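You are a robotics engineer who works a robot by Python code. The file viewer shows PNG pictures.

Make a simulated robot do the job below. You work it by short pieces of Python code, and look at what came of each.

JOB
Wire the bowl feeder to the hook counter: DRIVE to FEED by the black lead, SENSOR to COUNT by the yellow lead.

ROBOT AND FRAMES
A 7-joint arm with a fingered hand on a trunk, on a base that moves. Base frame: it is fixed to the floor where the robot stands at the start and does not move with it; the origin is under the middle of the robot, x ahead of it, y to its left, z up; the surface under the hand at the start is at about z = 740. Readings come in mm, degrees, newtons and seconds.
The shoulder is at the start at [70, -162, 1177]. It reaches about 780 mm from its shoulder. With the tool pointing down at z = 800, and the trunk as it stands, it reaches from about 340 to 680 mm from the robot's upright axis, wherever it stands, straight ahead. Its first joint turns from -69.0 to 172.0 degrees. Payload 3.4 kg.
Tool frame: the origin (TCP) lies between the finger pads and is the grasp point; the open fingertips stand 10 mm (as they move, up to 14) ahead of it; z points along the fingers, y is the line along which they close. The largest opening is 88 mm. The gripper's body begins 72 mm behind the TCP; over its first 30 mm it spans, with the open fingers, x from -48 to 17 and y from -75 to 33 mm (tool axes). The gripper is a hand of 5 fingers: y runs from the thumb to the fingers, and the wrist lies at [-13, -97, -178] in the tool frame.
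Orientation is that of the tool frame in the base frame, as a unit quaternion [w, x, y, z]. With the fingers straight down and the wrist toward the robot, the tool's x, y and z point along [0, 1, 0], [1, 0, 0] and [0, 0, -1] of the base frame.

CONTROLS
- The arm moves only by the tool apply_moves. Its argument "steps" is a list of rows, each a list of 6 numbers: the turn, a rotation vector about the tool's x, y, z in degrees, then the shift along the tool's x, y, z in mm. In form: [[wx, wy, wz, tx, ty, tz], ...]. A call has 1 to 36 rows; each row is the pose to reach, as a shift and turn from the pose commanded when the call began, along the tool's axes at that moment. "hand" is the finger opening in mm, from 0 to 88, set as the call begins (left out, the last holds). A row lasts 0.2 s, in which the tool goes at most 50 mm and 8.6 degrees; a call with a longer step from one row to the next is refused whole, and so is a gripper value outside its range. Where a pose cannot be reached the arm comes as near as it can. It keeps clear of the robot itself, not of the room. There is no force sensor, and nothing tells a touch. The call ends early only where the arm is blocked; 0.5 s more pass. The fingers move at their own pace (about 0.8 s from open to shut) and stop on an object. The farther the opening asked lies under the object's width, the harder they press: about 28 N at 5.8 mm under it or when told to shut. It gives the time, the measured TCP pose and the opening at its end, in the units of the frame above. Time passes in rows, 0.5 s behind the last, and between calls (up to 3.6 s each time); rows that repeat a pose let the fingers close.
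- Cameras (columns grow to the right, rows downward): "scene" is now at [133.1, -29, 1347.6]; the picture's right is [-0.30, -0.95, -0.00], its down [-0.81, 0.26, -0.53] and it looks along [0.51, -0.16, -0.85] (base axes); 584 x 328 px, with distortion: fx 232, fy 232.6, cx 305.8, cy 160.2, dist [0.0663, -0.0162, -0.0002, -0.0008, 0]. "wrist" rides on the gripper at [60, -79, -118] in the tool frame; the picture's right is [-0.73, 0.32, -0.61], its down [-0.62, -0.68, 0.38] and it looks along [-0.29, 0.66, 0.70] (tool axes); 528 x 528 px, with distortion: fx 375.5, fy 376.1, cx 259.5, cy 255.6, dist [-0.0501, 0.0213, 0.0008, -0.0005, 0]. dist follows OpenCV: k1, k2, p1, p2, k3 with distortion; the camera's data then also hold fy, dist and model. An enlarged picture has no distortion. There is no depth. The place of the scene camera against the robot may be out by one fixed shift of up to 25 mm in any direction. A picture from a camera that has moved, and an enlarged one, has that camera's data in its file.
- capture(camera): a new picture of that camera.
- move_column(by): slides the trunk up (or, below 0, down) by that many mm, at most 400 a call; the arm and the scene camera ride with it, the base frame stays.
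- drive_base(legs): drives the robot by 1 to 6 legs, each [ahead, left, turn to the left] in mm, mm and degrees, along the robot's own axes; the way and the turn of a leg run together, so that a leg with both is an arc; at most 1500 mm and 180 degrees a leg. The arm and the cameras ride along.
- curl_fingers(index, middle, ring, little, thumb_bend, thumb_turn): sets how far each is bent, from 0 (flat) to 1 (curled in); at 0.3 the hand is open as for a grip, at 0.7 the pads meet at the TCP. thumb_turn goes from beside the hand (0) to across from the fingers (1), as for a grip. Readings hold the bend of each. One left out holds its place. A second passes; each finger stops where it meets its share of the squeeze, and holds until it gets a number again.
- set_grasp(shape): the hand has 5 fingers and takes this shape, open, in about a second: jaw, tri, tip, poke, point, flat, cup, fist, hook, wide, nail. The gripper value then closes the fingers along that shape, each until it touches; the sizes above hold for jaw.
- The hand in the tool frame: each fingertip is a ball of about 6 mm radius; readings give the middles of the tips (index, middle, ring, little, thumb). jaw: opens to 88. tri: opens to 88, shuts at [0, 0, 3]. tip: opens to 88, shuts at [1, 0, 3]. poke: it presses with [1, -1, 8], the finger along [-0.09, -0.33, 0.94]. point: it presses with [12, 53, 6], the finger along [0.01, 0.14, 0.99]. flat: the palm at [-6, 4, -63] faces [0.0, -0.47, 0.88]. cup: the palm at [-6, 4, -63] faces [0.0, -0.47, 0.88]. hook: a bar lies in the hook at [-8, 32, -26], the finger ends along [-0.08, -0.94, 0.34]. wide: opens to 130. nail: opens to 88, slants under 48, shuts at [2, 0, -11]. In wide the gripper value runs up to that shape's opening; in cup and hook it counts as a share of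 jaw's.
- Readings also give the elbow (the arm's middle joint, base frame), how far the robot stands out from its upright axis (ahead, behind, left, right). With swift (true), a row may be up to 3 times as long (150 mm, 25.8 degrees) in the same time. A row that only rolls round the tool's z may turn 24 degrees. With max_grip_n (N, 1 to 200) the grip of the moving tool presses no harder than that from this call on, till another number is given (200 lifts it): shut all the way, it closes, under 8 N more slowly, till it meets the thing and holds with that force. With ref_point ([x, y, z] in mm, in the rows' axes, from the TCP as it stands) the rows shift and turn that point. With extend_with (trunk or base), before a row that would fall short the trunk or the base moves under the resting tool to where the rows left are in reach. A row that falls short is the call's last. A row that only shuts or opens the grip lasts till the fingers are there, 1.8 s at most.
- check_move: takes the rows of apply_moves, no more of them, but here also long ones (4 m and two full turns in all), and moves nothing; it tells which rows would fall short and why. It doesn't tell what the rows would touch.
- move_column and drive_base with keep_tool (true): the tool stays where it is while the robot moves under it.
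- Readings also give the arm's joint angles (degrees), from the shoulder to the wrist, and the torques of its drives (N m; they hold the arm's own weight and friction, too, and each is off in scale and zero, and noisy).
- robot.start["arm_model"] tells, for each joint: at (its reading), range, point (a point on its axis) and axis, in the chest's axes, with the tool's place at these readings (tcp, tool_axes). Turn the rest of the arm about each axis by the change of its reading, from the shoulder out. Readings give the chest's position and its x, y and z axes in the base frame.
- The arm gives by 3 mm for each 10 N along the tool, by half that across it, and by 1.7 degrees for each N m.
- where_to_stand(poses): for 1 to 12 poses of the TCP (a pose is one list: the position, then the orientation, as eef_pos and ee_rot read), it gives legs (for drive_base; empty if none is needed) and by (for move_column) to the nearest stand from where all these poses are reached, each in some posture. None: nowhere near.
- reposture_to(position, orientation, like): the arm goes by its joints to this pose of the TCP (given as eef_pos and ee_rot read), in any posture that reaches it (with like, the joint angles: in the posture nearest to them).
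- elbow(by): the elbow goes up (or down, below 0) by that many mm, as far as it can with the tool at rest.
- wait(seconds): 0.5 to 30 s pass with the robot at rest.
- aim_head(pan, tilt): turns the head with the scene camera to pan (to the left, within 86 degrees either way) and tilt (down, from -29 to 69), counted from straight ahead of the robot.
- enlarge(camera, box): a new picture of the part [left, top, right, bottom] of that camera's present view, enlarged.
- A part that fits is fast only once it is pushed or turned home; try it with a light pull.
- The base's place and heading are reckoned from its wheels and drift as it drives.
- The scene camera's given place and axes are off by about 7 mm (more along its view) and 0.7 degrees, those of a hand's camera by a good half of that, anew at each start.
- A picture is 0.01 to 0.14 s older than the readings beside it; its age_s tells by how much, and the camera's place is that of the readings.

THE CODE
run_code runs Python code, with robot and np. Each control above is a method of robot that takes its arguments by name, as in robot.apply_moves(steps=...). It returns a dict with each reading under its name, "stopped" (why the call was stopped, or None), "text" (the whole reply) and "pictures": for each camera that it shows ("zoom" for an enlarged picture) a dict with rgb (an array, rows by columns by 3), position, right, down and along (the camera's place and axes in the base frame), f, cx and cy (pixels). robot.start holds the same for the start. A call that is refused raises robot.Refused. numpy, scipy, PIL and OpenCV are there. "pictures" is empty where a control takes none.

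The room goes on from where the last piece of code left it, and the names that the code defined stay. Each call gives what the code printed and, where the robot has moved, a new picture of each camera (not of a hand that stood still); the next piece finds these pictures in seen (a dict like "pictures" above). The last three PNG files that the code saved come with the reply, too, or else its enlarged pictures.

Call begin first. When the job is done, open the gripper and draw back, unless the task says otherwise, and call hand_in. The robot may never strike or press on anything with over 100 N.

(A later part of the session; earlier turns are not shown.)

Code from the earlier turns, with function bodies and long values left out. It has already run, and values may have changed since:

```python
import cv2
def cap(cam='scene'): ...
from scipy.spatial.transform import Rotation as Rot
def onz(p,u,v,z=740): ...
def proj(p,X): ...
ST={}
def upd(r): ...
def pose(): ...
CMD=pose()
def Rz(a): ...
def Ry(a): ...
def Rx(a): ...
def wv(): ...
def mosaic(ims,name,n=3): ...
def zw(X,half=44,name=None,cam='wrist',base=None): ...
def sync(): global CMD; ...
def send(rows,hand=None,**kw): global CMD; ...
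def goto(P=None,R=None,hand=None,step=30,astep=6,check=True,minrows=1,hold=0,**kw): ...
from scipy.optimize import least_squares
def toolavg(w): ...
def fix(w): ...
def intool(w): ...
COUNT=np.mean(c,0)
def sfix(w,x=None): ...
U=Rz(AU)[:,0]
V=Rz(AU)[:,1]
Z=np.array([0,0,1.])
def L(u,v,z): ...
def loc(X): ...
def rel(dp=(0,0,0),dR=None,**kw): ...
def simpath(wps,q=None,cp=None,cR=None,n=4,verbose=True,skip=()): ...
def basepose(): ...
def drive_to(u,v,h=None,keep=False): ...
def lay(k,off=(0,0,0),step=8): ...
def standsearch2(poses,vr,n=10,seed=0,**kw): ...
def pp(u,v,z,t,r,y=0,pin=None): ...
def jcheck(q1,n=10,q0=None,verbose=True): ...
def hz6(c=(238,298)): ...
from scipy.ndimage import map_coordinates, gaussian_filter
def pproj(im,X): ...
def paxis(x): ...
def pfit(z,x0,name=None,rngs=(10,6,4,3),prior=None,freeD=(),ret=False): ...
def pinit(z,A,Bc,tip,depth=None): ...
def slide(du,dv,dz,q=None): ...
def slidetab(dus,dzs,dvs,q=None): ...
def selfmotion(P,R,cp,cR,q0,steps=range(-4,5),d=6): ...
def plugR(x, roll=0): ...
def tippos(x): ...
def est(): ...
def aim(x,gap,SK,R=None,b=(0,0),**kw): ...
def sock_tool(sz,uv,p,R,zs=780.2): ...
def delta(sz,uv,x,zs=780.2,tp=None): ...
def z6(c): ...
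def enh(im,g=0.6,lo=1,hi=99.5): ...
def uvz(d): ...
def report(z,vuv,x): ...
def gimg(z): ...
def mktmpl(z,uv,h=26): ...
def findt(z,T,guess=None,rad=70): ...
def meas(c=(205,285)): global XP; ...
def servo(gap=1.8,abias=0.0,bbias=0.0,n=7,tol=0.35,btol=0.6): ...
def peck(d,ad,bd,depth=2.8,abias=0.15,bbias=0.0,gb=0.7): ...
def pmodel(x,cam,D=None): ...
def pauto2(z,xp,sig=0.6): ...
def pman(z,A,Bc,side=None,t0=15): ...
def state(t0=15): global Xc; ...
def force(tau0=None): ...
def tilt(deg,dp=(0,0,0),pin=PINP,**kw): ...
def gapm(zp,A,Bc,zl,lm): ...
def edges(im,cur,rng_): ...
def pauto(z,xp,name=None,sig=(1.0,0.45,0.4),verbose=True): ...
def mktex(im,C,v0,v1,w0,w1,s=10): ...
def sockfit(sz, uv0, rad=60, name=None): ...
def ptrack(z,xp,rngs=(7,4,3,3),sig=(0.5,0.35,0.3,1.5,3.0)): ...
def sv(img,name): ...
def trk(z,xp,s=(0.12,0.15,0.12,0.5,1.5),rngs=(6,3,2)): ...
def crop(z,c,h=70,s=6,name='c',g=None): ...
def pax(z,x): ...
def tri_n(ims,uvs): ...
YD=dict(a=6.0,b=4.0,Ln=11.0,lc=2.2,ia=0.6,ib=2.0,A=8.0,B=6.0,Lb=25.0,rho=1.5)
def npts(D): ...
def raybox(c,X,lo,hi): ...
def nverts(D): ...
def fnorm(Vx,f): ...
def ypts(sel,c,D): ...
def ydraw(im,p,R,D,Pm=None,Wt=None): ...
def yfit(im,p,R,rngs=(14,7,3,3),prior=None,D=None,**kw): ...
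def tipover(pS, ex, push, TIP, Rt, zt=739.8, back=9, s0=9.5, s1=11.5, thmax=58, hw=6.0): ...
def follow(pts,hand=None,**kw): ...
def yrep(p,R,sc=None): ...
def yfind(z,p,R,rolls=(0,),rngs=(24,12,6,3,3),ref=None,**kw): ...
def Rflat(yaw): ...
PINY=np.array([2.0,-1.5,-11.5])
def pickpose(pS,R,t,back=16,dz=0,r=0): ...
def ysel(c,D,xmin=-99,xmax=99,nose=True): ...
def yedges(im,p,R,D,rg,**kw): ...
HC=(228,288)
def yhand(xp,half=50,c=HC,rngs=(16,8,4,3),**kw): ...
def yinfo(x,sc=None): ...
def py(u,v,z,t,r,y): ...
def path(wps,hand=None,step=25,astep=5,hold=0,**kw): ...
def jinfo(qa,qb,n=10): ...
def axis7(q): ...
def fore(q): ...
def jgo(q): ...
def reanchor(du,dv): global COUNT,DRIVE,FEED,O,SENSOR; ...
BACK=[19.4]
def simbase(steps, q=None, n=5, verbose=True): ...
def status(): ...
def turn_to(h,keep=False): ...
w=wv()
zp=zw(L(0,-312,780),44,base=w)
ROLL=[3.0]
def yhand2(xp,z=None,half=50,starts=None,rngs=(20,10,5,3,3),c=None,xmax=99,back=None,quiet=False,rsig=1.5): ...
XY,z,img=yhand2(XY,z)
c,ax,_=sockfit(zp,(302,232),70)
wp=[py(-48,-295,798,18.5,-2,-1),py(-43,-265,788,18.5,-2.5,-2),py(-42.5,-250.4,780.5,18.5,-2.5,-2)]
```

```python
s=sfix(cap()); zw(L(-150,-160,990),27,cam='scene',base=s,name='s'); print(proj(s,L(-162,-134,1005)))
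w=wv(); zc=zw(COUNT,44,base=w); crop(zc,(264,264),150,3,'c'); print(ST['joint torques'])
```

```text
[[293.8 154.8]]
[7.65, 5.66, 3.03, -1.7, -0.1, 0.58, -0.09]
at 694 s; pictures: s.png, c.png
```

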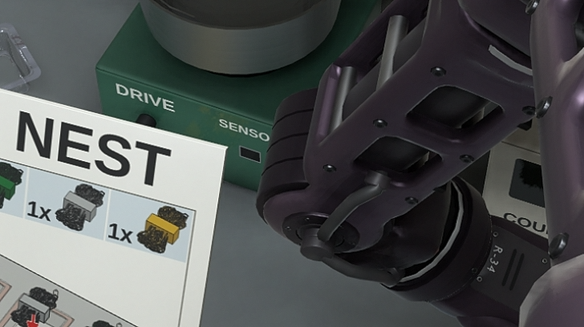

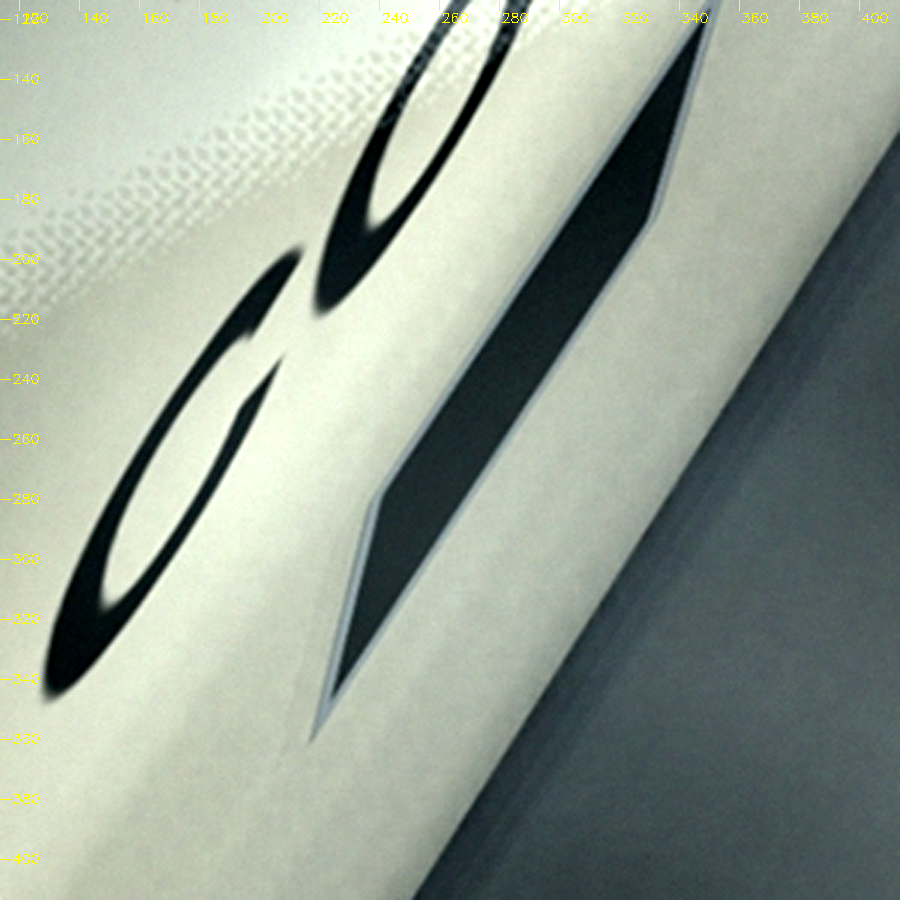

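```python
RD_=[13.0,9.0]
def rectfit(im,X0,rngs=(25,10,4,3),zs=780.2,freeD=False,freez=False,sign=1):
    g=gaussian_filter(np.log(im['rgb'].astype(float).mean(2)+10),0.8); x=np.r_[loc(X0)[:2],zs,RD_]
    ss=np.linspace(-0.75,0.75,9)
    def pts(x):
        c=L(*x[:3]); a,b=x[3]/2,x[4]/2
        P=np.vstack([c+np.outer(ss*a,V)+b*Z,c+np.outer(ss*a,V)-b*Z,c+np.outer(ss*b,Z)+a*V,c+np.outer(ss*b,Z)-a*V]); T=np.vstack([np.tile(V,(18,1)),np.tile(Z,(18,1))]); N=np.repeat([Z,-Z,V,-V],9,0); return P,T,N
    for rg in rngs:
        P,T,N=pts(x); uv=pproj(im,P); t=pproj(im,P+0.1*T)-uv; t/=np.linalg.norm(t,axis=1)[:,None]; n=np.c_[-t[:,1],t[:,0]]; n*=np.sign(((pproj(im,P+0.1*N)-uv)*n).sum(1))[:,None]
        s=np.arange(-rg,rg+0.01,0.25); q=uv[:,None,None,:]+t[:,None,None,:]*np.array([-3,0,3])[None,:,None,None]+n[:,None,None,:]*s[None,None,:,None]
        G=np.maximum(np.gradient(map_coordinates(g,[q[...,1],q[...,0]],order=1,mode='nearest').mean(1),axis=1),0)*4*np.exp(-0.5*(s/(rg*0.9))**2); i=G.argmax(1); Pm=uv+s[i][:,None]*n; Wt=np.minimum(G[np.arange(len(i)),i]/0.05,1)
        def res(y):
            r=((pproj(im,pts(y)[0])-Pm)*n).sum(1)*Wt/max(rg/4,0.7)
            return np.r_[np.sign(r)*np.sqrt(2*np.log1p(r*r/2)),(y[2]-zs)*(0.05 if freez else 100),(y[3:]-np.array(RD_))*(0.1 if freeD else 100)]
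        s_=least_squares(res,x); x=s_.x
    img=np.ascontiguousarray(enh(im['rgb'],0.8)); c=L(*x[:3]); cs=pproj(im,np.array([c+a*x[3]/2*V+b*x[4]/2*Z for a,b in ((1,1),(1,-1),(-1,-1),(-1,1))]))
    cv2.polylines(img,[(cs*8).astype(np.int32)],True,(255,0,0),1,cv2.LINE_AA,3)
    for q,w_ in zip(Pm,Wt):
        if w_>0.3: cv2.circle(img,tuple((q*8).astype(int).tolist()),9,(0,255,0),-1,cv2.LINE_AA,3)
    print('socket',x.round(2).tolist(),'rms',np.sqrt(np.mean(s_.fun**2)).round(2)); return c,img
zcf=fix(zc); X0=onz(zcf,285,236,780.2); c,img=rectfit(zcf,X0,freeD=True); sv(img,'c'); rectfit(zcf,X0,freez=True)
path(wp[2:],step=4,hold=1); status()
w=wv(); zc=zw(c,44,base=w); zcf=fix(zc); sv(enh(zc['rgb'],0.8),'s'); print(pproj(zcf,c))
XY,z,img=yhand2(XY); sv(img,'p')
```

```text
socket [-1.56, -252.02, 780.2, 14.31, 8.99] rms 0.84
socket [-3.1, -246.16, 790.94, 13.0, 9.0] rms 0.95
base [-606.4 -379.6   76.3] 1276.3 pinch [ -42.4 -253.   781.2] q [  56.   58. -121.   63.  -99.   68.   13.] mg 13 [(16.9, 'poster', 'fore'), (27.6, 'shelf', 'fore')] [(16.7, 'tray', 'ring'), (31.4, 'table', 'thumb')] w 9.0
[[286.5 260. ]]
in hand: shoulder [19.8 -1.9 -3.8] t 19.2 yaw(to index) -0.9 roll(left up) 4.7 pinch rel [-19.4   0.    1.4] 0.96
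at 695 s; pictures: scene, wrist, c.png, s.png, p.png
```

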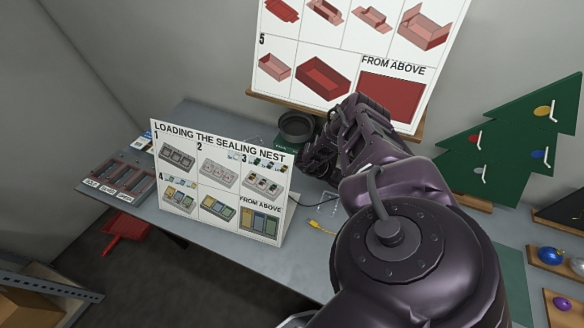

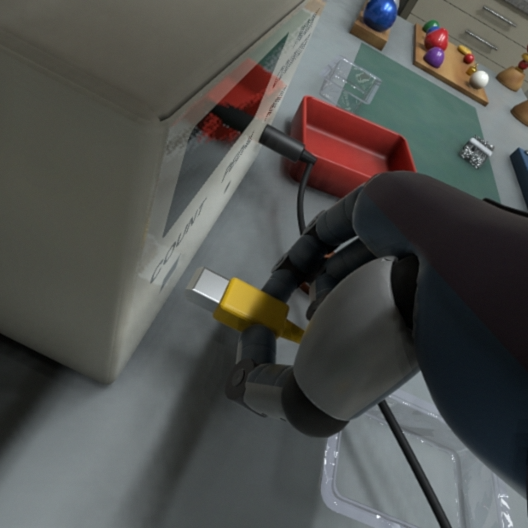

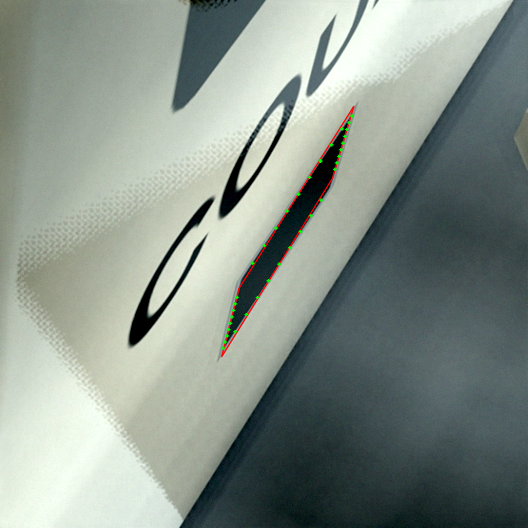

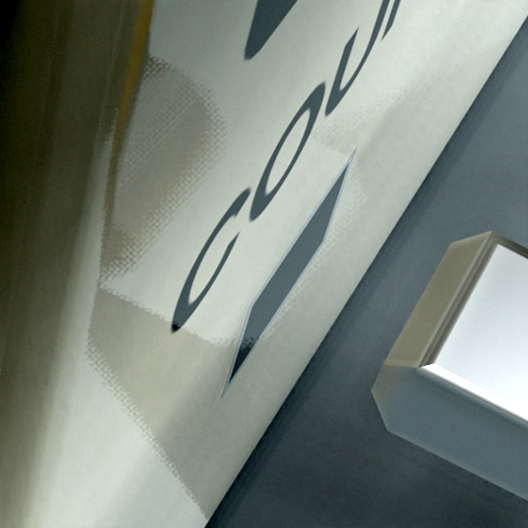

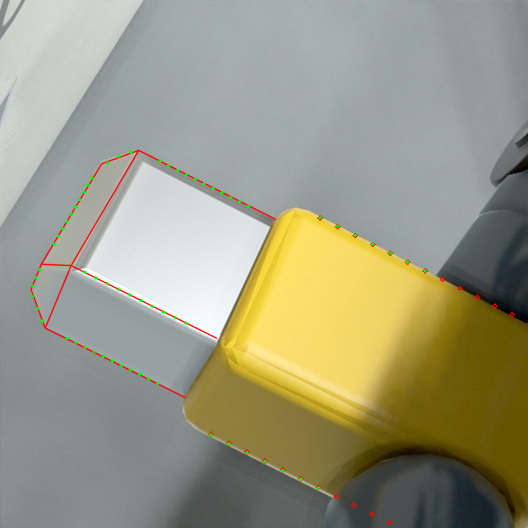

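```python
def rectfit(im,X0,rngs=(16,8,4,3),zs=780.2,freeD=False,freez=False,psi0=0.0,quiet=False):
    g=gaussian_filter(np.log(im['rgb'].astype(float).mean(2)+10),0.8); x=np.r_[loc(X0)[:2],zs,RD_,psi0]
    ss=np.linspace(-0.75,0.75,9)
    def pts(x):
        c=L(*x[:3]); a,b=x[3]/2,x[4]/2; W=Rz(x[5])@V
        P=np.vstack([c+np.outer(ss*a,W)+b*Z,c+np.outer(ss*a,W)-b*Z,c+np.outer(ss*b,Z)+a*W,c+np.outer(ss*b,Z)-a*W]); T=np.vstack([np.tile(W,(18,1)),np.tile(Z,(18,1))]); N=np.repeat([Z,-Z,W,-W],9,0); return P,T,N
    for rg in rngs:
        P,T,N=pts(x); uv=pproj(im,P); t=pproj(im,P+0.1*T)-uv; t/=np.linalg.norm(t,axis=1)[:,None]; n=np.c_[-t[:,1],t[:,0]]; n*=np.sign(((pproj(im,P+0.1*N)-uv)*n).sum(1))[:,None]
        s=np.arange(-rg,rg+0.01,0.25); q=uv[:,None,None,:]+t[:,None,None,:]*np.array([-3,0,3])[None,:,None,None]+n[:,None,None,:]*s[None,None,:,None]
        G=np.maximum(np.gradient(map_coordinates(g,[q[...,1],q[...,0]],order=1,mode='nearest').mean(1),axis=1),0)*4*np.exp(-0.5*(s/(rg*0.9))**2); i=G.argmax(1); Pm=uv+s[i][:,None]*n; Wt=np.minimum(G[np.arange(len(i)),i]/0.05,1)
        def res(y):
            r=((pproj(im,pts(y)[0])-Pm)*n).sum(1)*Wt/max(rg/4,0.7)
            return np.r_[np.sign(r)*np.sqrt(2*np.log1p(r*r/2)),(y[2]-zs)*(0.05 if freez else 100),(y[3:5]-np.array(RD_))*(0.1 if freeD else 100),(y[5]-psi0)/2]
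        s_=least_squares(res,x); x=s_.x
    img=np.ascontiguousarray(enh(im['rgb'],0.8)); c=L(*x[:3]); W=Rz(x[5])@V; cs=pproj(im,np.array([c+a*x[3]/2*W+b*x[4]/2*Z for a,b in ((1,1),(1,-1),(-1,-1),(-1,1))]))
    cv2.polylines(img,[(cs*8).astype(np.int32)],True,(255,0,0),1,cv2.LINE_AA,3)
    for q,w_ in zip(Pm,Wt):
        if w_>0.3: cv2.circle(img,tuple((q*8).astype(int).tolist()),9,(0,255,0),-1,cv2.LINE_AA,3)
    if not quiet: print('socket',x.round(2).tolist(),'rms',np.sqrt(np.mean(s_.fun**2)).round(2))
    return c,img,x[5]
X0=onz(zcf,289,273,780.2); print(loc(X0)); c,img,psi=rectfit(zcf,X0); rectfit(zcf,X0,freeD=True); sv(img,'c')
def ydelta(z,c,XY,psi=0):
    p,R=toolavg(z); Rp=R@XY[1]; S=p+R@XY[0]; tip=S+Rp[:,0]*(YD['Ln']+YD['lc']); d=c-tip
    print('tip->socket',uvz(d),'plug yaw %.1f pitch %.1f roll %.1f'%(np.degrees(np.arcsin(Rp[:,0]@V))-psi,np.degrees(np.arcsin(Rp[2,0])),np.degrees(np.arcsin(Rp[2,1]))),'pinch->axis',uvz(c-(p+R@PINY)),'off',uvz(p-CMD[0])); return d
d=ydelta(zc,c,XY,psi)
```

```text
[  -2.1 -251.2  780.2]
socket [-2.08, -251.31, 780.2, 13.0, 9.0, -1.45] rms 0.16
socket [-2.08, -251.31, 780.2, 13.1, 8.97, -1.37] rms 0.14
tip->socket [8.1 1.4 0.5] plug yaw 0.2 pitch -0.4 roll 2.3 pinch->axis [40.7  0.7 -1.2] off [-0.2 -1.6  0.9]
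at 695 s; pictures: c.png
```

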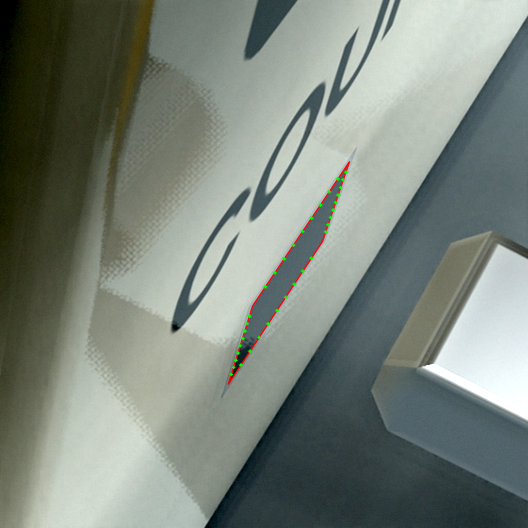

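```python
def about(dR,dp,pt):
    p0,R0=CMD; c_=p0+R0@pt; R1=dR@R0; return c_+dp-R1@pt,R1
def ytip(XY): return XY[0]+XY[1][:,0]*(YD['Ln']+YD['lc'])
def ymeas(c,psi,**kw):
    global XY
    z=zw((205,287),46,base={'rgb':np.zeros((528,528,3))}); zf=fix(z)
    XY,_,img=yhand2(XY,starts=[(0,0,0),(0,4,0),(0,-4,0)],**kw)
    c,img2,psi=rectfit(zf,c,psi0=psi,rngs=(14,7,3,2)); d=ydelta(z,c,XY,psi); mosaic([img,img2],'m',2); return c,psi,d,z
goto(*about(Rot.from_rotvec(-U*np.radians(1.0)).as_matrix(),d-3.2*U,ytip(XY)),step=2.5,hold=1); status()
c,psi,d,z=ymeas(c,-1.4); TAU0=np.array(ST['joint torques'])
```

```text
base [-606.4 -379.8   76.4] 1276.3 pinch [ -37.1 -250.4  782. ] q [  55.   57. -121.   60.  -97.   69.   10.] mg 12 [(15.5, 'poster', 'fore'), (26.9, 'shelf', 'fore')] [(18.1, 'tray', 'little'), (26.5, 'counter', 'thumb')] w 9.0
in hand: shoulder [19.9 -2.  -3.9] t 18.4 yaw(to index) -1.4 roll(left up) 4.8 pinch rel [-19.4   0.1   1.5] 1.0
socket [-2.08, -252.33, 780.2, 13.0, 9.0, -1.47] rms 0.16
tip->socket [ 2.5 -0.8  0.1] plug yaw 0.8 pitch -0.0 roll 1.3 pinch->axis [35.2 -1.2 -1.4] off [ 0.4 -2.1  0.6]
at 696 s; pictures: scene, wrist, m.png
```

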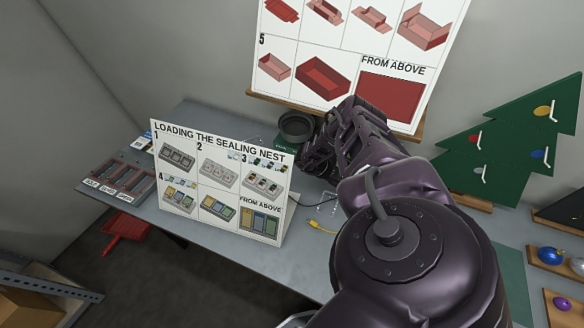

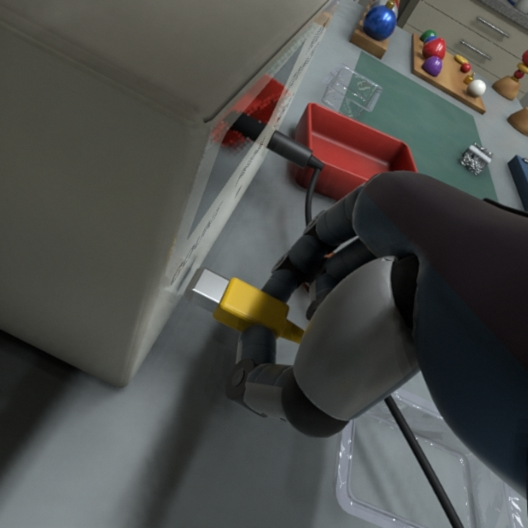

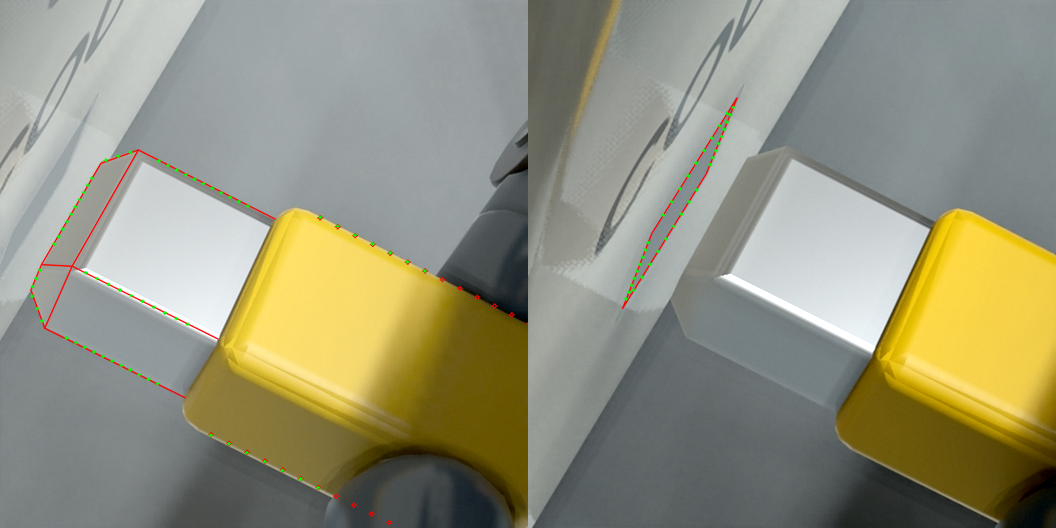

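```python
def ypeck(d,depth=3.5,gain=0.85):
    lat=gain*(d-U*(d@U)); g=d@U; p0=CMD[0].copy(); Un=Rz(psi)@U
    pts_=[p0+lat+Un*max(g-1.0,0)*0.5]+[p0+lat+Un*s for s in np.linspace(max(g-0.5,0),g+depth,5)]
    follow(pts_+[pts_[-1]])
ypeck(d); force(); print('off',uvz(pose()[0]-CMD[0]))
XY,z,img=yhand2(XY,xmax=6,starts=[(0,0,0),(0,4,0),(0,-4,0),(4,0,0),(-4,0,0)]); d=ydelta(z,c,XY,psi); mosaic([img,enh(z['rgb'],0.8)],'m',2)
```

```text
force on world uvz [1.7 0.6 0.5] res [0.16, 0.74, -0.13, 0.59, -0.04, -0.01, 0.03]
off [-0.1 -2.4  0.6]
in hand: shoulder [19.3 -1.4 -3. ] t 22.6 yaw(to index) 0.8 roll(left up) 4.9 pinch rel [-19.2  -0.1   1.2] 1.0
tip->socket [-2.4  0.7  2. ] plug yaw -1.7 pitch -4.0 roll 1.3 pinch->axis [29.9 -1.  -1.5] off [-0.4 -1.6  0.7]
at 697 s; pictures: scene, wrist, m.png
```

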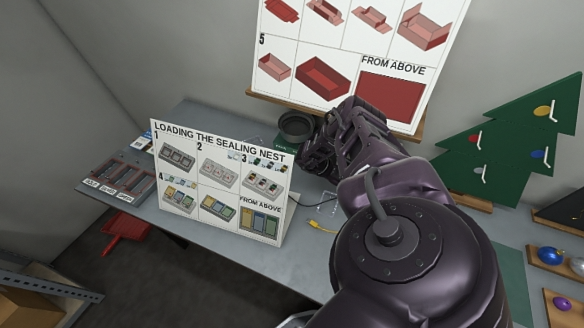

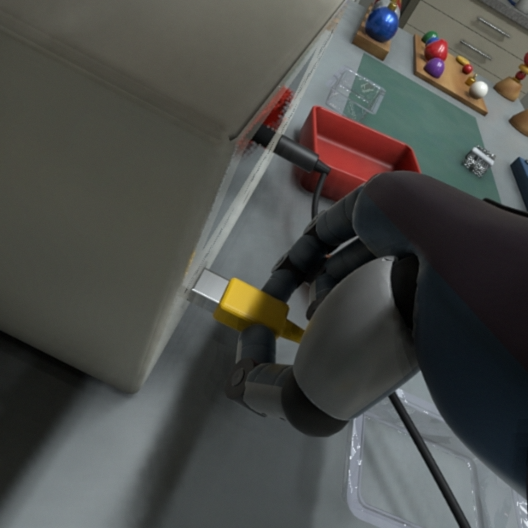

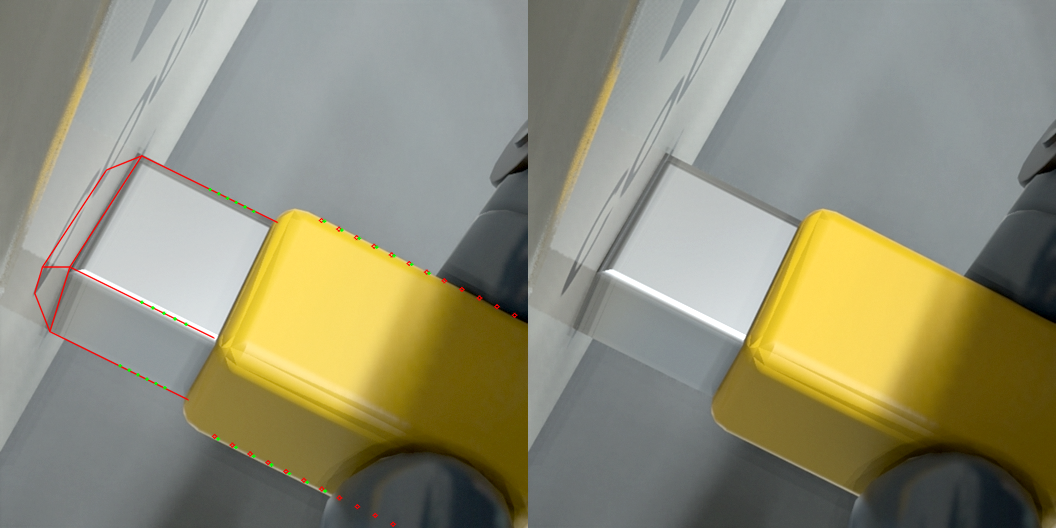

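```python
Un=Rz(psi)@U
def ypush(n,stepmm=3.0,lat=None,fmax=20):
    ims=[]
    for k in range(n):
        rel(stepmm*Un+(lat if (k==0 and lat is not None) else 0),step=1.0,hold=1,hand=0,max_grip_n=24)
        z=zw(HC,50,base={'rgb':np.zeros((528,528,3))}); F=force(); p,R=toolavg(z); print('off',uvz(p-CMD[0]),'pinch->socket',uvz(c-(p+R@PINY)),ST['gripper_width']); ims.append(enh(z['rgb'],0.8))
        if F[0]>fmax: break
    mosaic(ims,'m',min(len(ims),3)); return z
z=ypush(2,lat=-0.3*V)
```

```text
force on world uvz [3.9 0.6 0.1] res [0.28, 0.14, -0.34, 0.1, 0.0, -0.01, -0.01]
off [-0.8 -0.9  0.9] pinch->socket [27.4 -1.3 -1.8] 8.4
force on world uvz [ 5.8  0.7 -1.4] res [0.13, -0.06, -0.19, -0.0, 0.01, -0.0, -0.0]
off [-0.9 -1.5  1. ] pinch->socket [24.4 -0.6 -1.9] 8.0
at 699 s; pictures: scene, wrist, m.png
```

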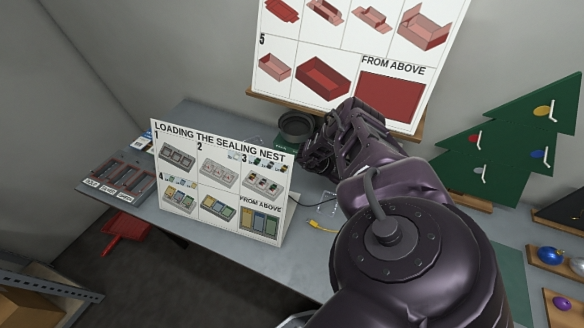

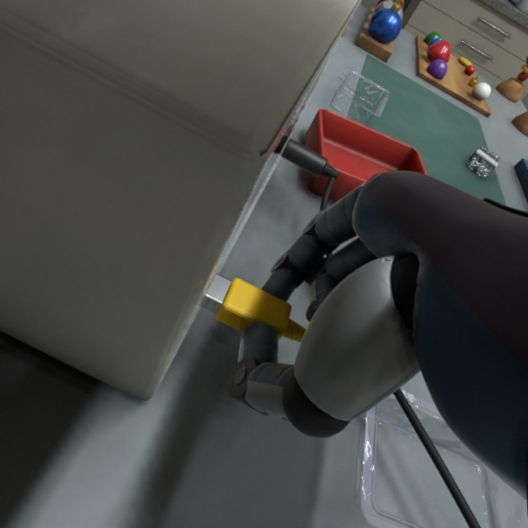

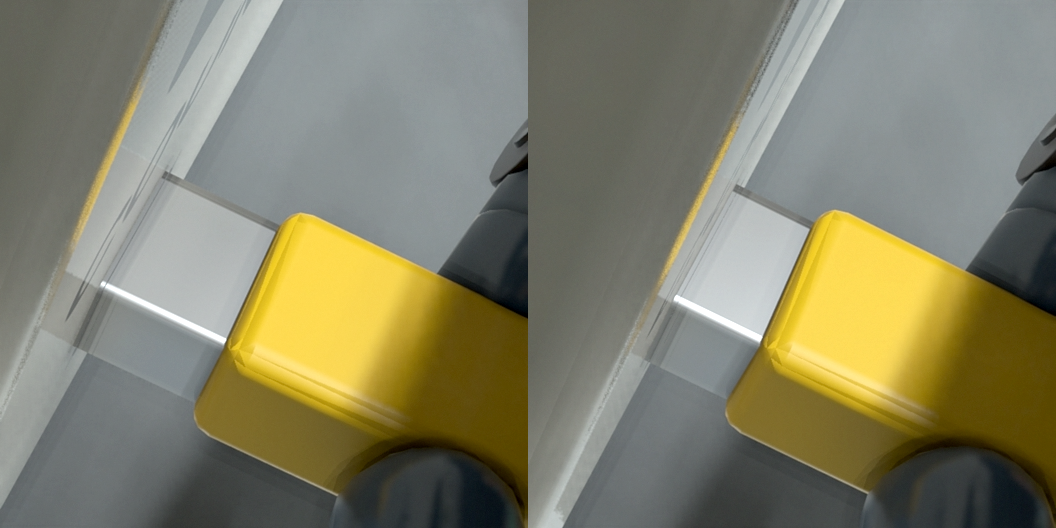

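```python
z=ypush(2); status()
```

```text
force on world uvz [ 9.1  0.5 -1. ] res [0.06, 0.41, 0.16, -0.39, 0.06, -0.01, -0.06]
off [-2.1 -1.   0.5] pinch->socket [22.7 -1.  -1.4] 8.0
lag [-3.1 -2.4  2. ] 0.3 None
force on world uvz [13.7  1.2 -0.6] res [0.21, 0.15, -0.13, -0.39, 0.05, -0.0, -0.13]
off [-3.6 -2.2  1.2] pinch->socket [21.1  0.2 -2.1] 7.8
base [-608.5 -380.3   76.4] 1274.6 pinch [ -23.1 -252.3  783. ] q [  54.   56. -120.   54.  -96.   68.    6.] mg 13 [(22.1, 'poster', 'fore'), (22.4, 'shelf', 'fore')] [(12.4, 'counter', 'thumb'), (23.7, 'tray', 'little')] w 7.8
at 701 s; pictures: scene, wrist, m.png
```

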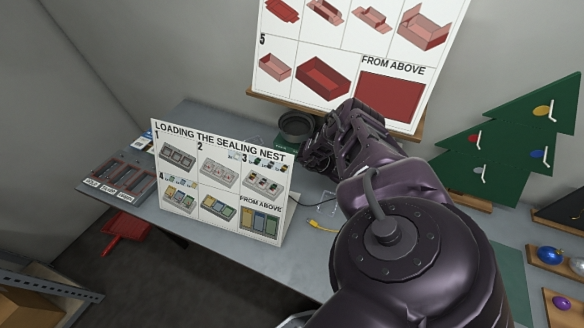

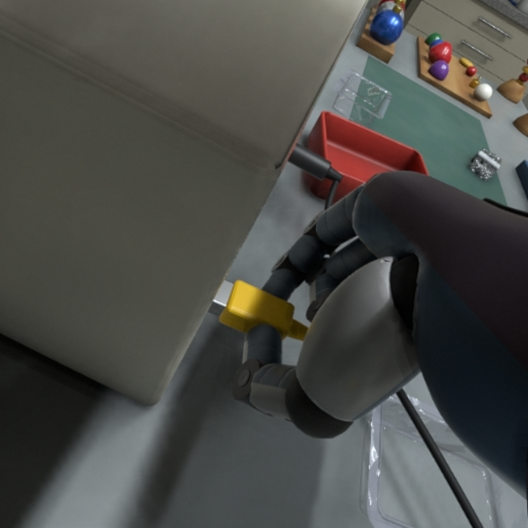

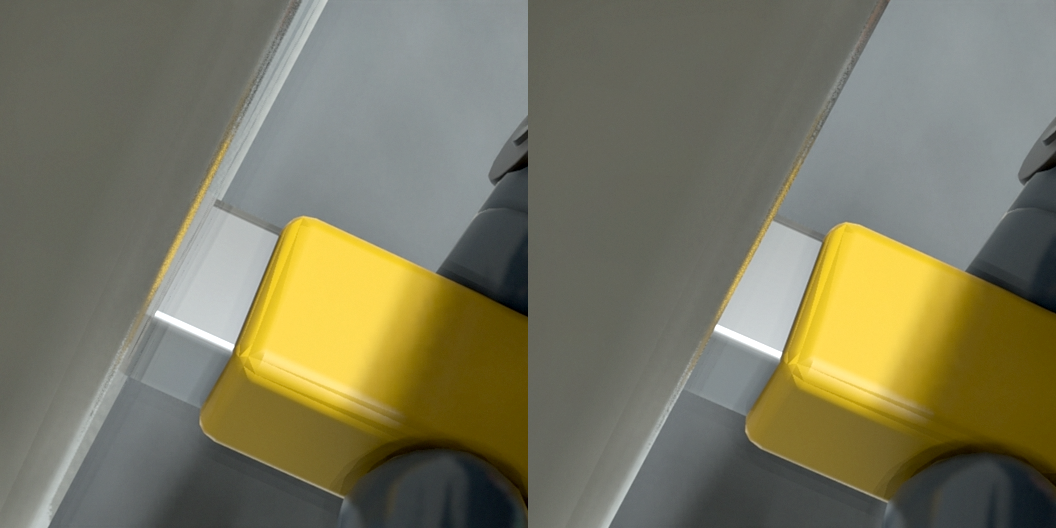

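```python
z=ypush(2,2.5,lat=0.8*V-0.7*Z,fmax=21); print(ST['fingertips'])
```

```text
lag [-4.7 -3.5 -0.5] 0.2 None
force on world uvz [15.8  1.3 -0.7] res [0.31, 0.36, -0.31, 0.04, 0.01, -0.01, -0.1]
off [-4.8 -2.3 -0.1] pinch->socket [19.9 -0.3 -0.1] 7.8
lag [-3.9 -3.   1.6] 0.3 None
force on world uvz [13.3  1.7 -0.8] res [0.31, -0.28, -0.52, -0.07, 0.0, 0.0, -0.11]
off [-5.1 -2.5  0.2] pinch->socket [17.6 -0.1 -0.3] 7.9
[[2.1, 9.8, -10.5], [-6.8, -1.1, -49.3], [-20.7, -4.1, -55.3], [-31.1, -5.7, -60.9], [1.2, -11.3, -12.0]]
at 703 s; pictures: scene, wrist, m.png
```

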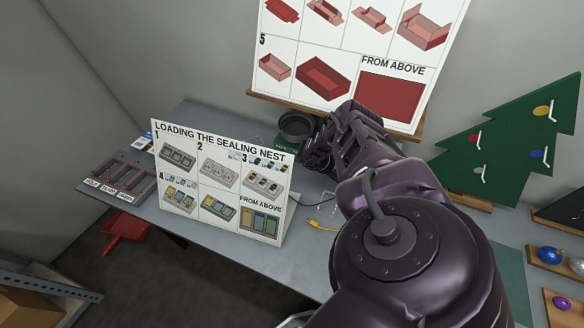

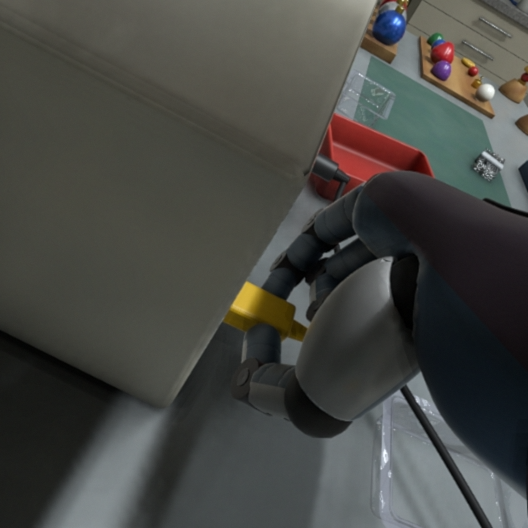

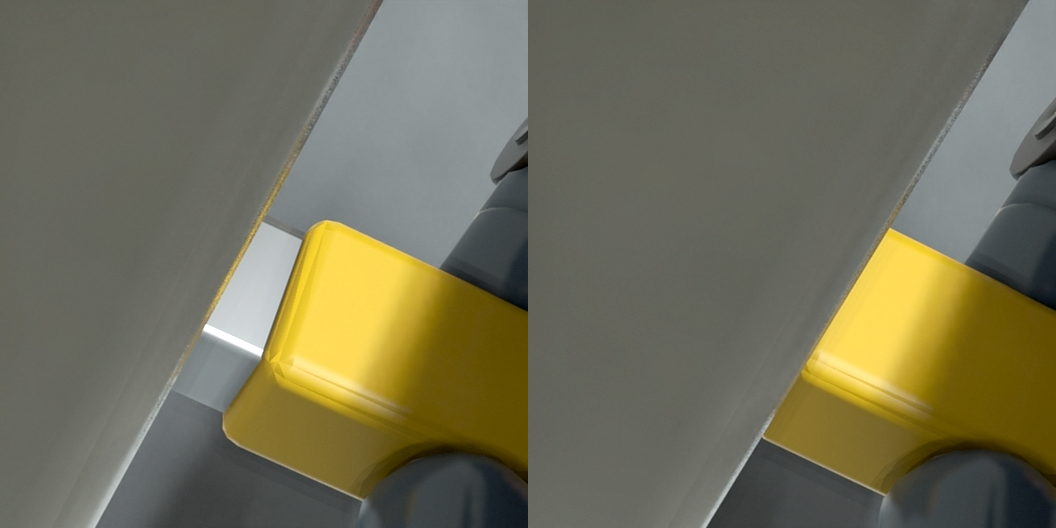

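```python
z=ypush(3,2.0,fmax=18.5); print(ST['fingertips']); status()
```

```text
lag [-5.8 -2.9  1.7] 0.4 None
force on world uvz [16.7  0.6 -0.3] res [0.61, 0.49, -0.7, 0.09, 0.02, -0.01, -0.12]
off [-7.1 -2.1  0.2] pinch->socket [17.6 -0.4 -0.4] 8.0
lag [-6.  -1.8  1. ] 0.3 None
force on world uvz [17.   0.1 -3.1] res [0.68, 0.93, -0.54, -0.46, 0.1, -0.03, -0.18]
off [-6.2 -1.7  1.1] pinch->socket [14.8 -0.8 -1.3] 8.0
lag [-6.3 -1.7  1.2] 0.3 None
force on world uvz [19.6 -0.5 -3.8] res [0.29, -0.7, -0.57, -0.51, 0.03, 0.01, -0.21]
off [-6.  -0.7  0.8] pinch->socket [12.5 -1.7 -1. ] 7.6
[[2.2, 10.0, -10.0], [-6.8, -1.1, -49.3], [-20.7, -4.1, -55.3], [-31.1, -5.7, -60.9], [-0.7, -11.7, -12.5]]
base [-611.1 -380.3   76.4] 1275.6 pinch [ -15.2 -250.7  781.5] q [  53.   55. -119.   50.  -94.   68.    2.] mg 13 [(21.4, 'shelf', 'fore'), (24.1, 'poster', 'fore')] [(4.6, 'counter', 'thumb'), (27.4, 'tray', 'little')] w 7.6
at 706 s; pictures: scene, wrist, m.png
```

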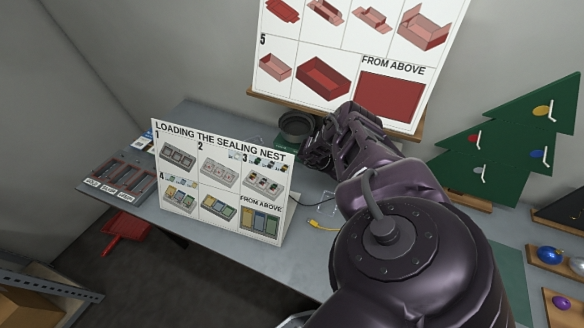

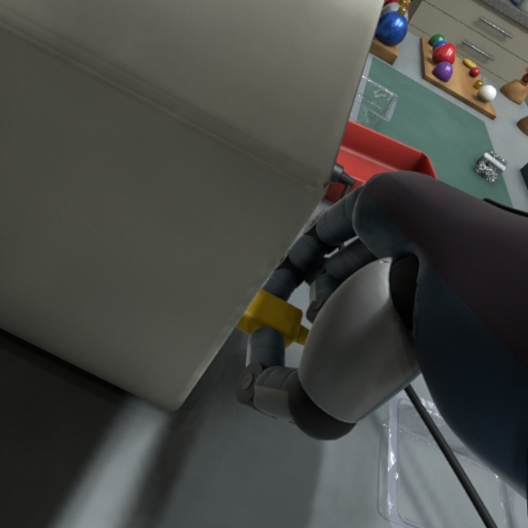

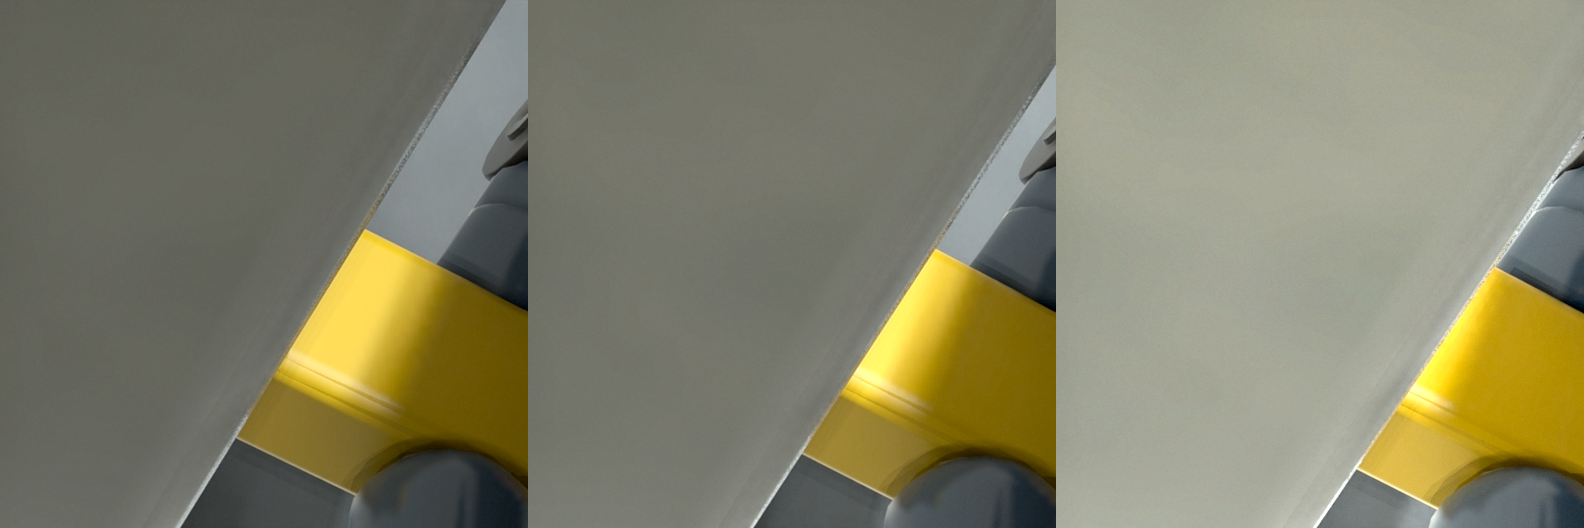

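```python
rel(-7.5*Un,step=1.5,hold=1); force(); print('off',uvz(pose()[0]-CMD[0]))
send([[0]*6]*4,hand=26,max_grip_n=16); force(); status()
rel(-10*Un+2*Z,step=3,hold=1); status()
w=wv(); z=zw(c-5*U,50,base=w); sv(enh(z['rgb'],0.8),'s')
```

```text
force on world uvz [ 4.6 -0.4 -0.1] res [0.56, 0.88, -0.49, 0.11, 0.04, -0.03, -0.04]
off [-0.3 -0.6  1.4]
force on world uvz [0.7 0.3 0. ] res [0.28, 0.45, -0.28, 0.25, -0.0, -0.01, 0.01]
base [-607.1 -380.3   76.4] 1275.9 pinch [ -14.8 -251.2  782.1] q [  53.   56. -120.   52.  -95.   68.    4.] mg 13 [(18.5, 'shelf', 'fore'), (25.8, 'poster', 'fore')] [(4.3, 'counter', 'thumb'), (28.2, 'tray', 'little')] w 27.0
base [-607.1 -380.4   76.3] 1275.9 pinch [ -25.7 -250.   782.2] q [  54.   56. -120.   56.  -96.   69.    7.] mg 12 [(20.4, 'poster', 'fore'), (22.3, 'shelf', 'fore')] [(15.1, 'counter', 'thumb'), (21.7, 'tray', 'little')] w 27.0
at 710 s; pictures: scene, wrist, s.png
```

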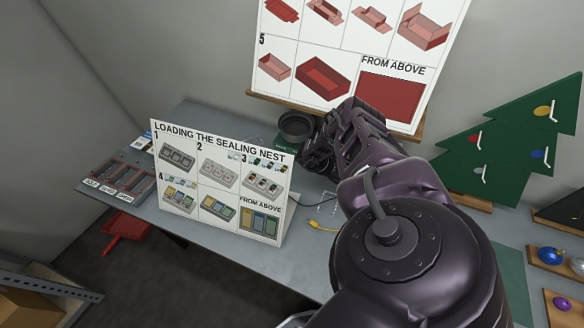

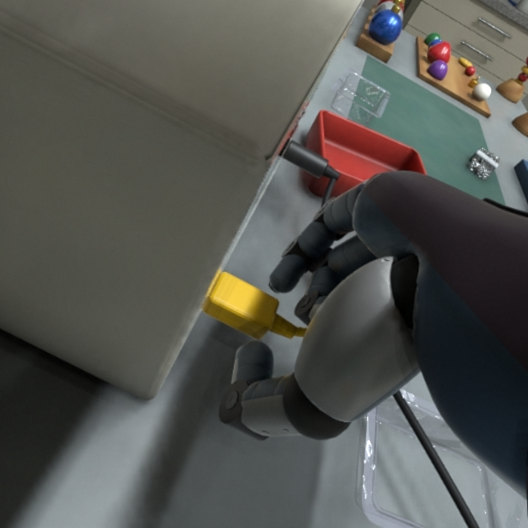

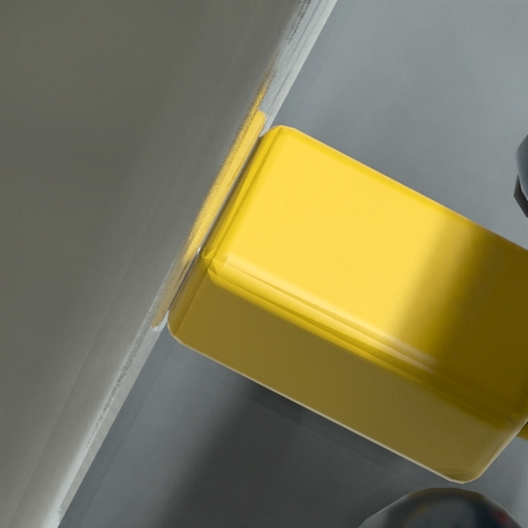

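```python
crop(z,(215,230),120,4,'c'); ZCOUNT=z
wp=[py(-28,-250,806,18.5,-2,-2),py(-40,-285,815,18.5,0,-1),py(-55,-320,820,18,0,0)]
simpath(wp)
```

```text
[547.9 139.1 794.5] e 0.0 mg 11 [  58.7   61.4 -120.7   64.8  -99.3   70.3   10.1] (11.2, 'shelf', 'fore') self 157
[541.2 103.1 803.5] e 0.0 mg 11 [  60.1   69.4 -122.5   78.  -105.8   67.8   16.9] (10.9, 'shelf', 'fore') self 162
[531.5  66.3 808.4] e 0.0 mg 13 [  59.6   74.8 -124.1   86.8 -111.    66.6   21.3] (14.5, 'shelf', 'fore') self 163
at 710 s; pictures: c.png
```

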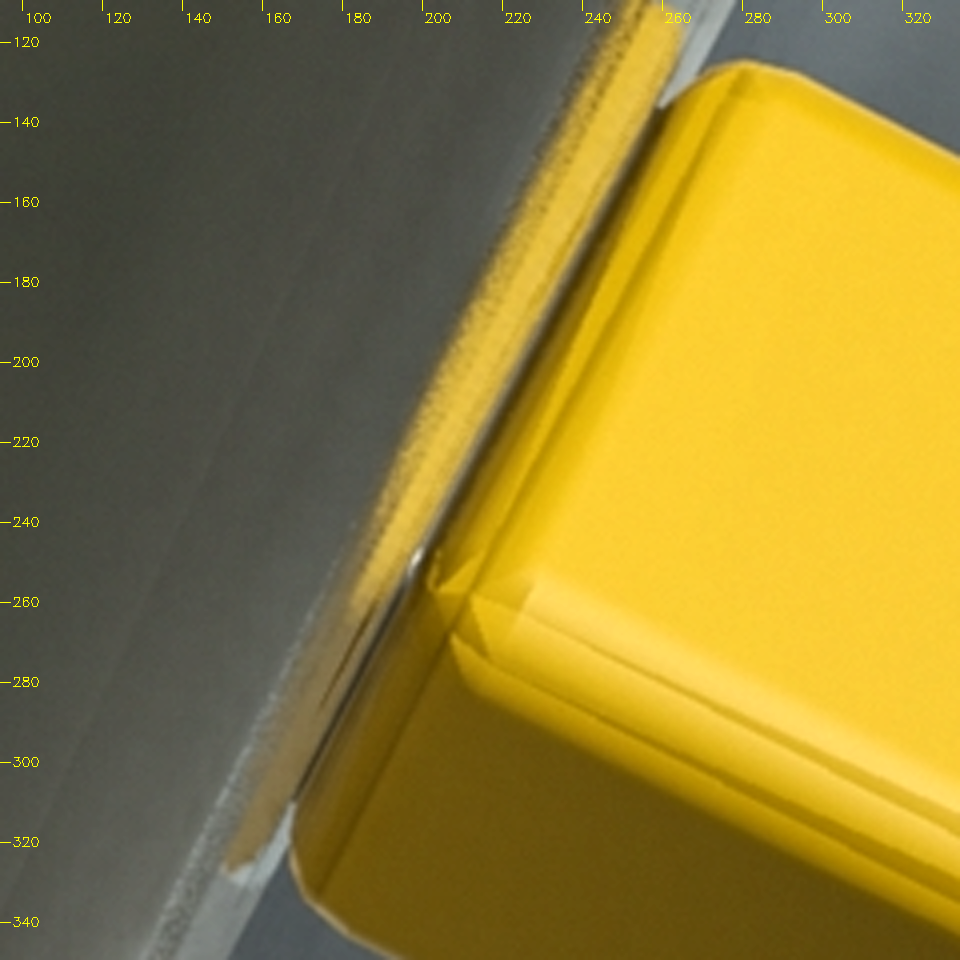

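```python
wp=[py(-34,-250,801,18.5,-2,-2),py(-43,-285,804,18.5,-1,-1),py(-60,-320,810,18,0,0)]
simpath(wp)
path(wp[:1],step=5,hold=1); status()
w=wv(); z=zw(c-12*U,50,base=w); sv(enh(z['rgb'],0.8),'s')
path(wp[1:],step=8); status()
```

```text
[541.9 138.2 789.5] e 0.0 mg 11 [  58.1   60.8 -120.7   65.2  -99.4   70.    11.3] (16.5, 'shelf', 'fore') self 157
[538.3 102.5 792.5] e 0.0 mg 12 [  58.2   66.9 -122.6   75.3 -104.7   67.2   16.8] (16.3, 'shelf', 'fore') self 160
[526.6  65.5 798.4] e 0.0 mg 14 [  58.1   73.  -124.3   85.7 -110.8   65.3   22.5] (18.3, 'shelf', 'fore') self 162
lag [-1.6 -2.6  0.5] 0.3 None
base [-607.1 -380.5   76.4] 1275.9 pinch [ -35.9 -252.3  801.5] q [  58.   62. -121.   67. -100.   70.   12.] mg 11 [(16.7, 'shelf', 'fore'), (20.6, 'poster', 'fore')] [(25.4, 'counter', 'thumb'), (35.9, 'poster', 'wrist')] w 27.0
lag [ 1.1 -3.6  1.4] 0.3 None
base [-607.1 -380.8   76.4] 1275.9 pinch [ -59.4 -323.8  811.4] q [  57.   74. -123.   87. -112.   66.   23.] mg 15 [(23.4, 'shelf', 'fore'), (27.8, 'big', 'fore')] [(48.4, 'spool', 'thumb'), (49.9, 'counter', 'thumb')] w 27.0
at 714 s; pictures: scene, wrist, s.png
```

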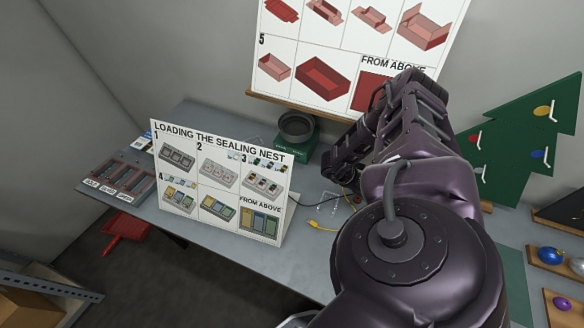

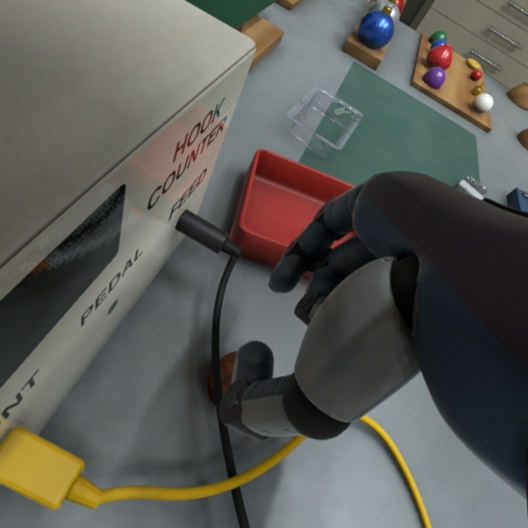

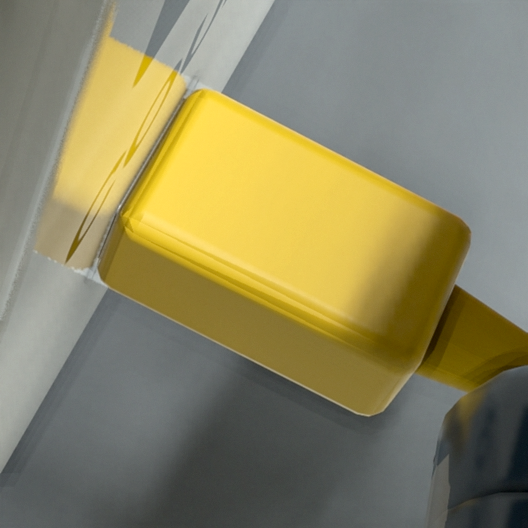

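```python
slidetab([0,-40,-80,-120,-160,-200],[0,30],[0,-20])
```

```text
dz 0 du 0  23s  23s
dz 0 du -40  47t  49s
dz 0 du -80  47t  59t
dz 0 du -120  48t  60t
dz 0 du -160  63t  63t
dz 0 du -200  63t  63t
dz 30 du 0  23s  23s
dz 30 du -40  49p  63s
dz 30 du -80  53p  72p
dz 30 du -120  68p  84t
dz 30 du -160  81p  90g
dz 30 du -200  89p  93t
at 714 s; pictures: none, as the robot has not moved
```

```python
bu,bv,bh=basepose()
drive_to(bu-60,bv-10); upd(robot.move_column(by=40)); sync(); status()
drive_to(bu-200,bv-10); status()
upd(robot.aim_head(pan=-45,tilt=52))
s=sfix(cap()); zs=zw(L(-180,-260,750),36,cam='scene',base=s,name='s')
```

```text
base [-668.5 -389.8   76.2] tcp [-120.6 -334.7  801.3] [57.4, 74.4, -122.9, 87.6, -112.2, 66.0, 23.4]
base [-667.4 -388.4   76.2] 1315.9 pinch [-121.5 -333.8  852.2] q [  57.   74. -123.   87. -112.   66.   23.] mg 15 [(60.4, 'poster', 'fore'), (84.7, 'shelf', 'fore')] [(60.9, 'poster', 'wrist'), (63.8, 'shelf', 'cam')] w 27.0
base [-808.2 -392.3   76.4] tcp [-261.8 -337.   840.9] [57.2, 74.3, -122.9, 87.5, -112.2, 66.0, 23.4]
base [-808.2 -392.3   76.4] 1317.0 pinch [-263.5 -335.5  852.5] q [  57.   74. -123.   88. -112.   66.   23.] mg 15 [(131.5, 'poster', 'fore'), (185.9, 'gusset', 'fore')] [(104.0, 'table', 'thumb'), (104.1, 'poster', 'cam')] w 27.0
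at 719 s; pictures: scene, wrist, s.png
```

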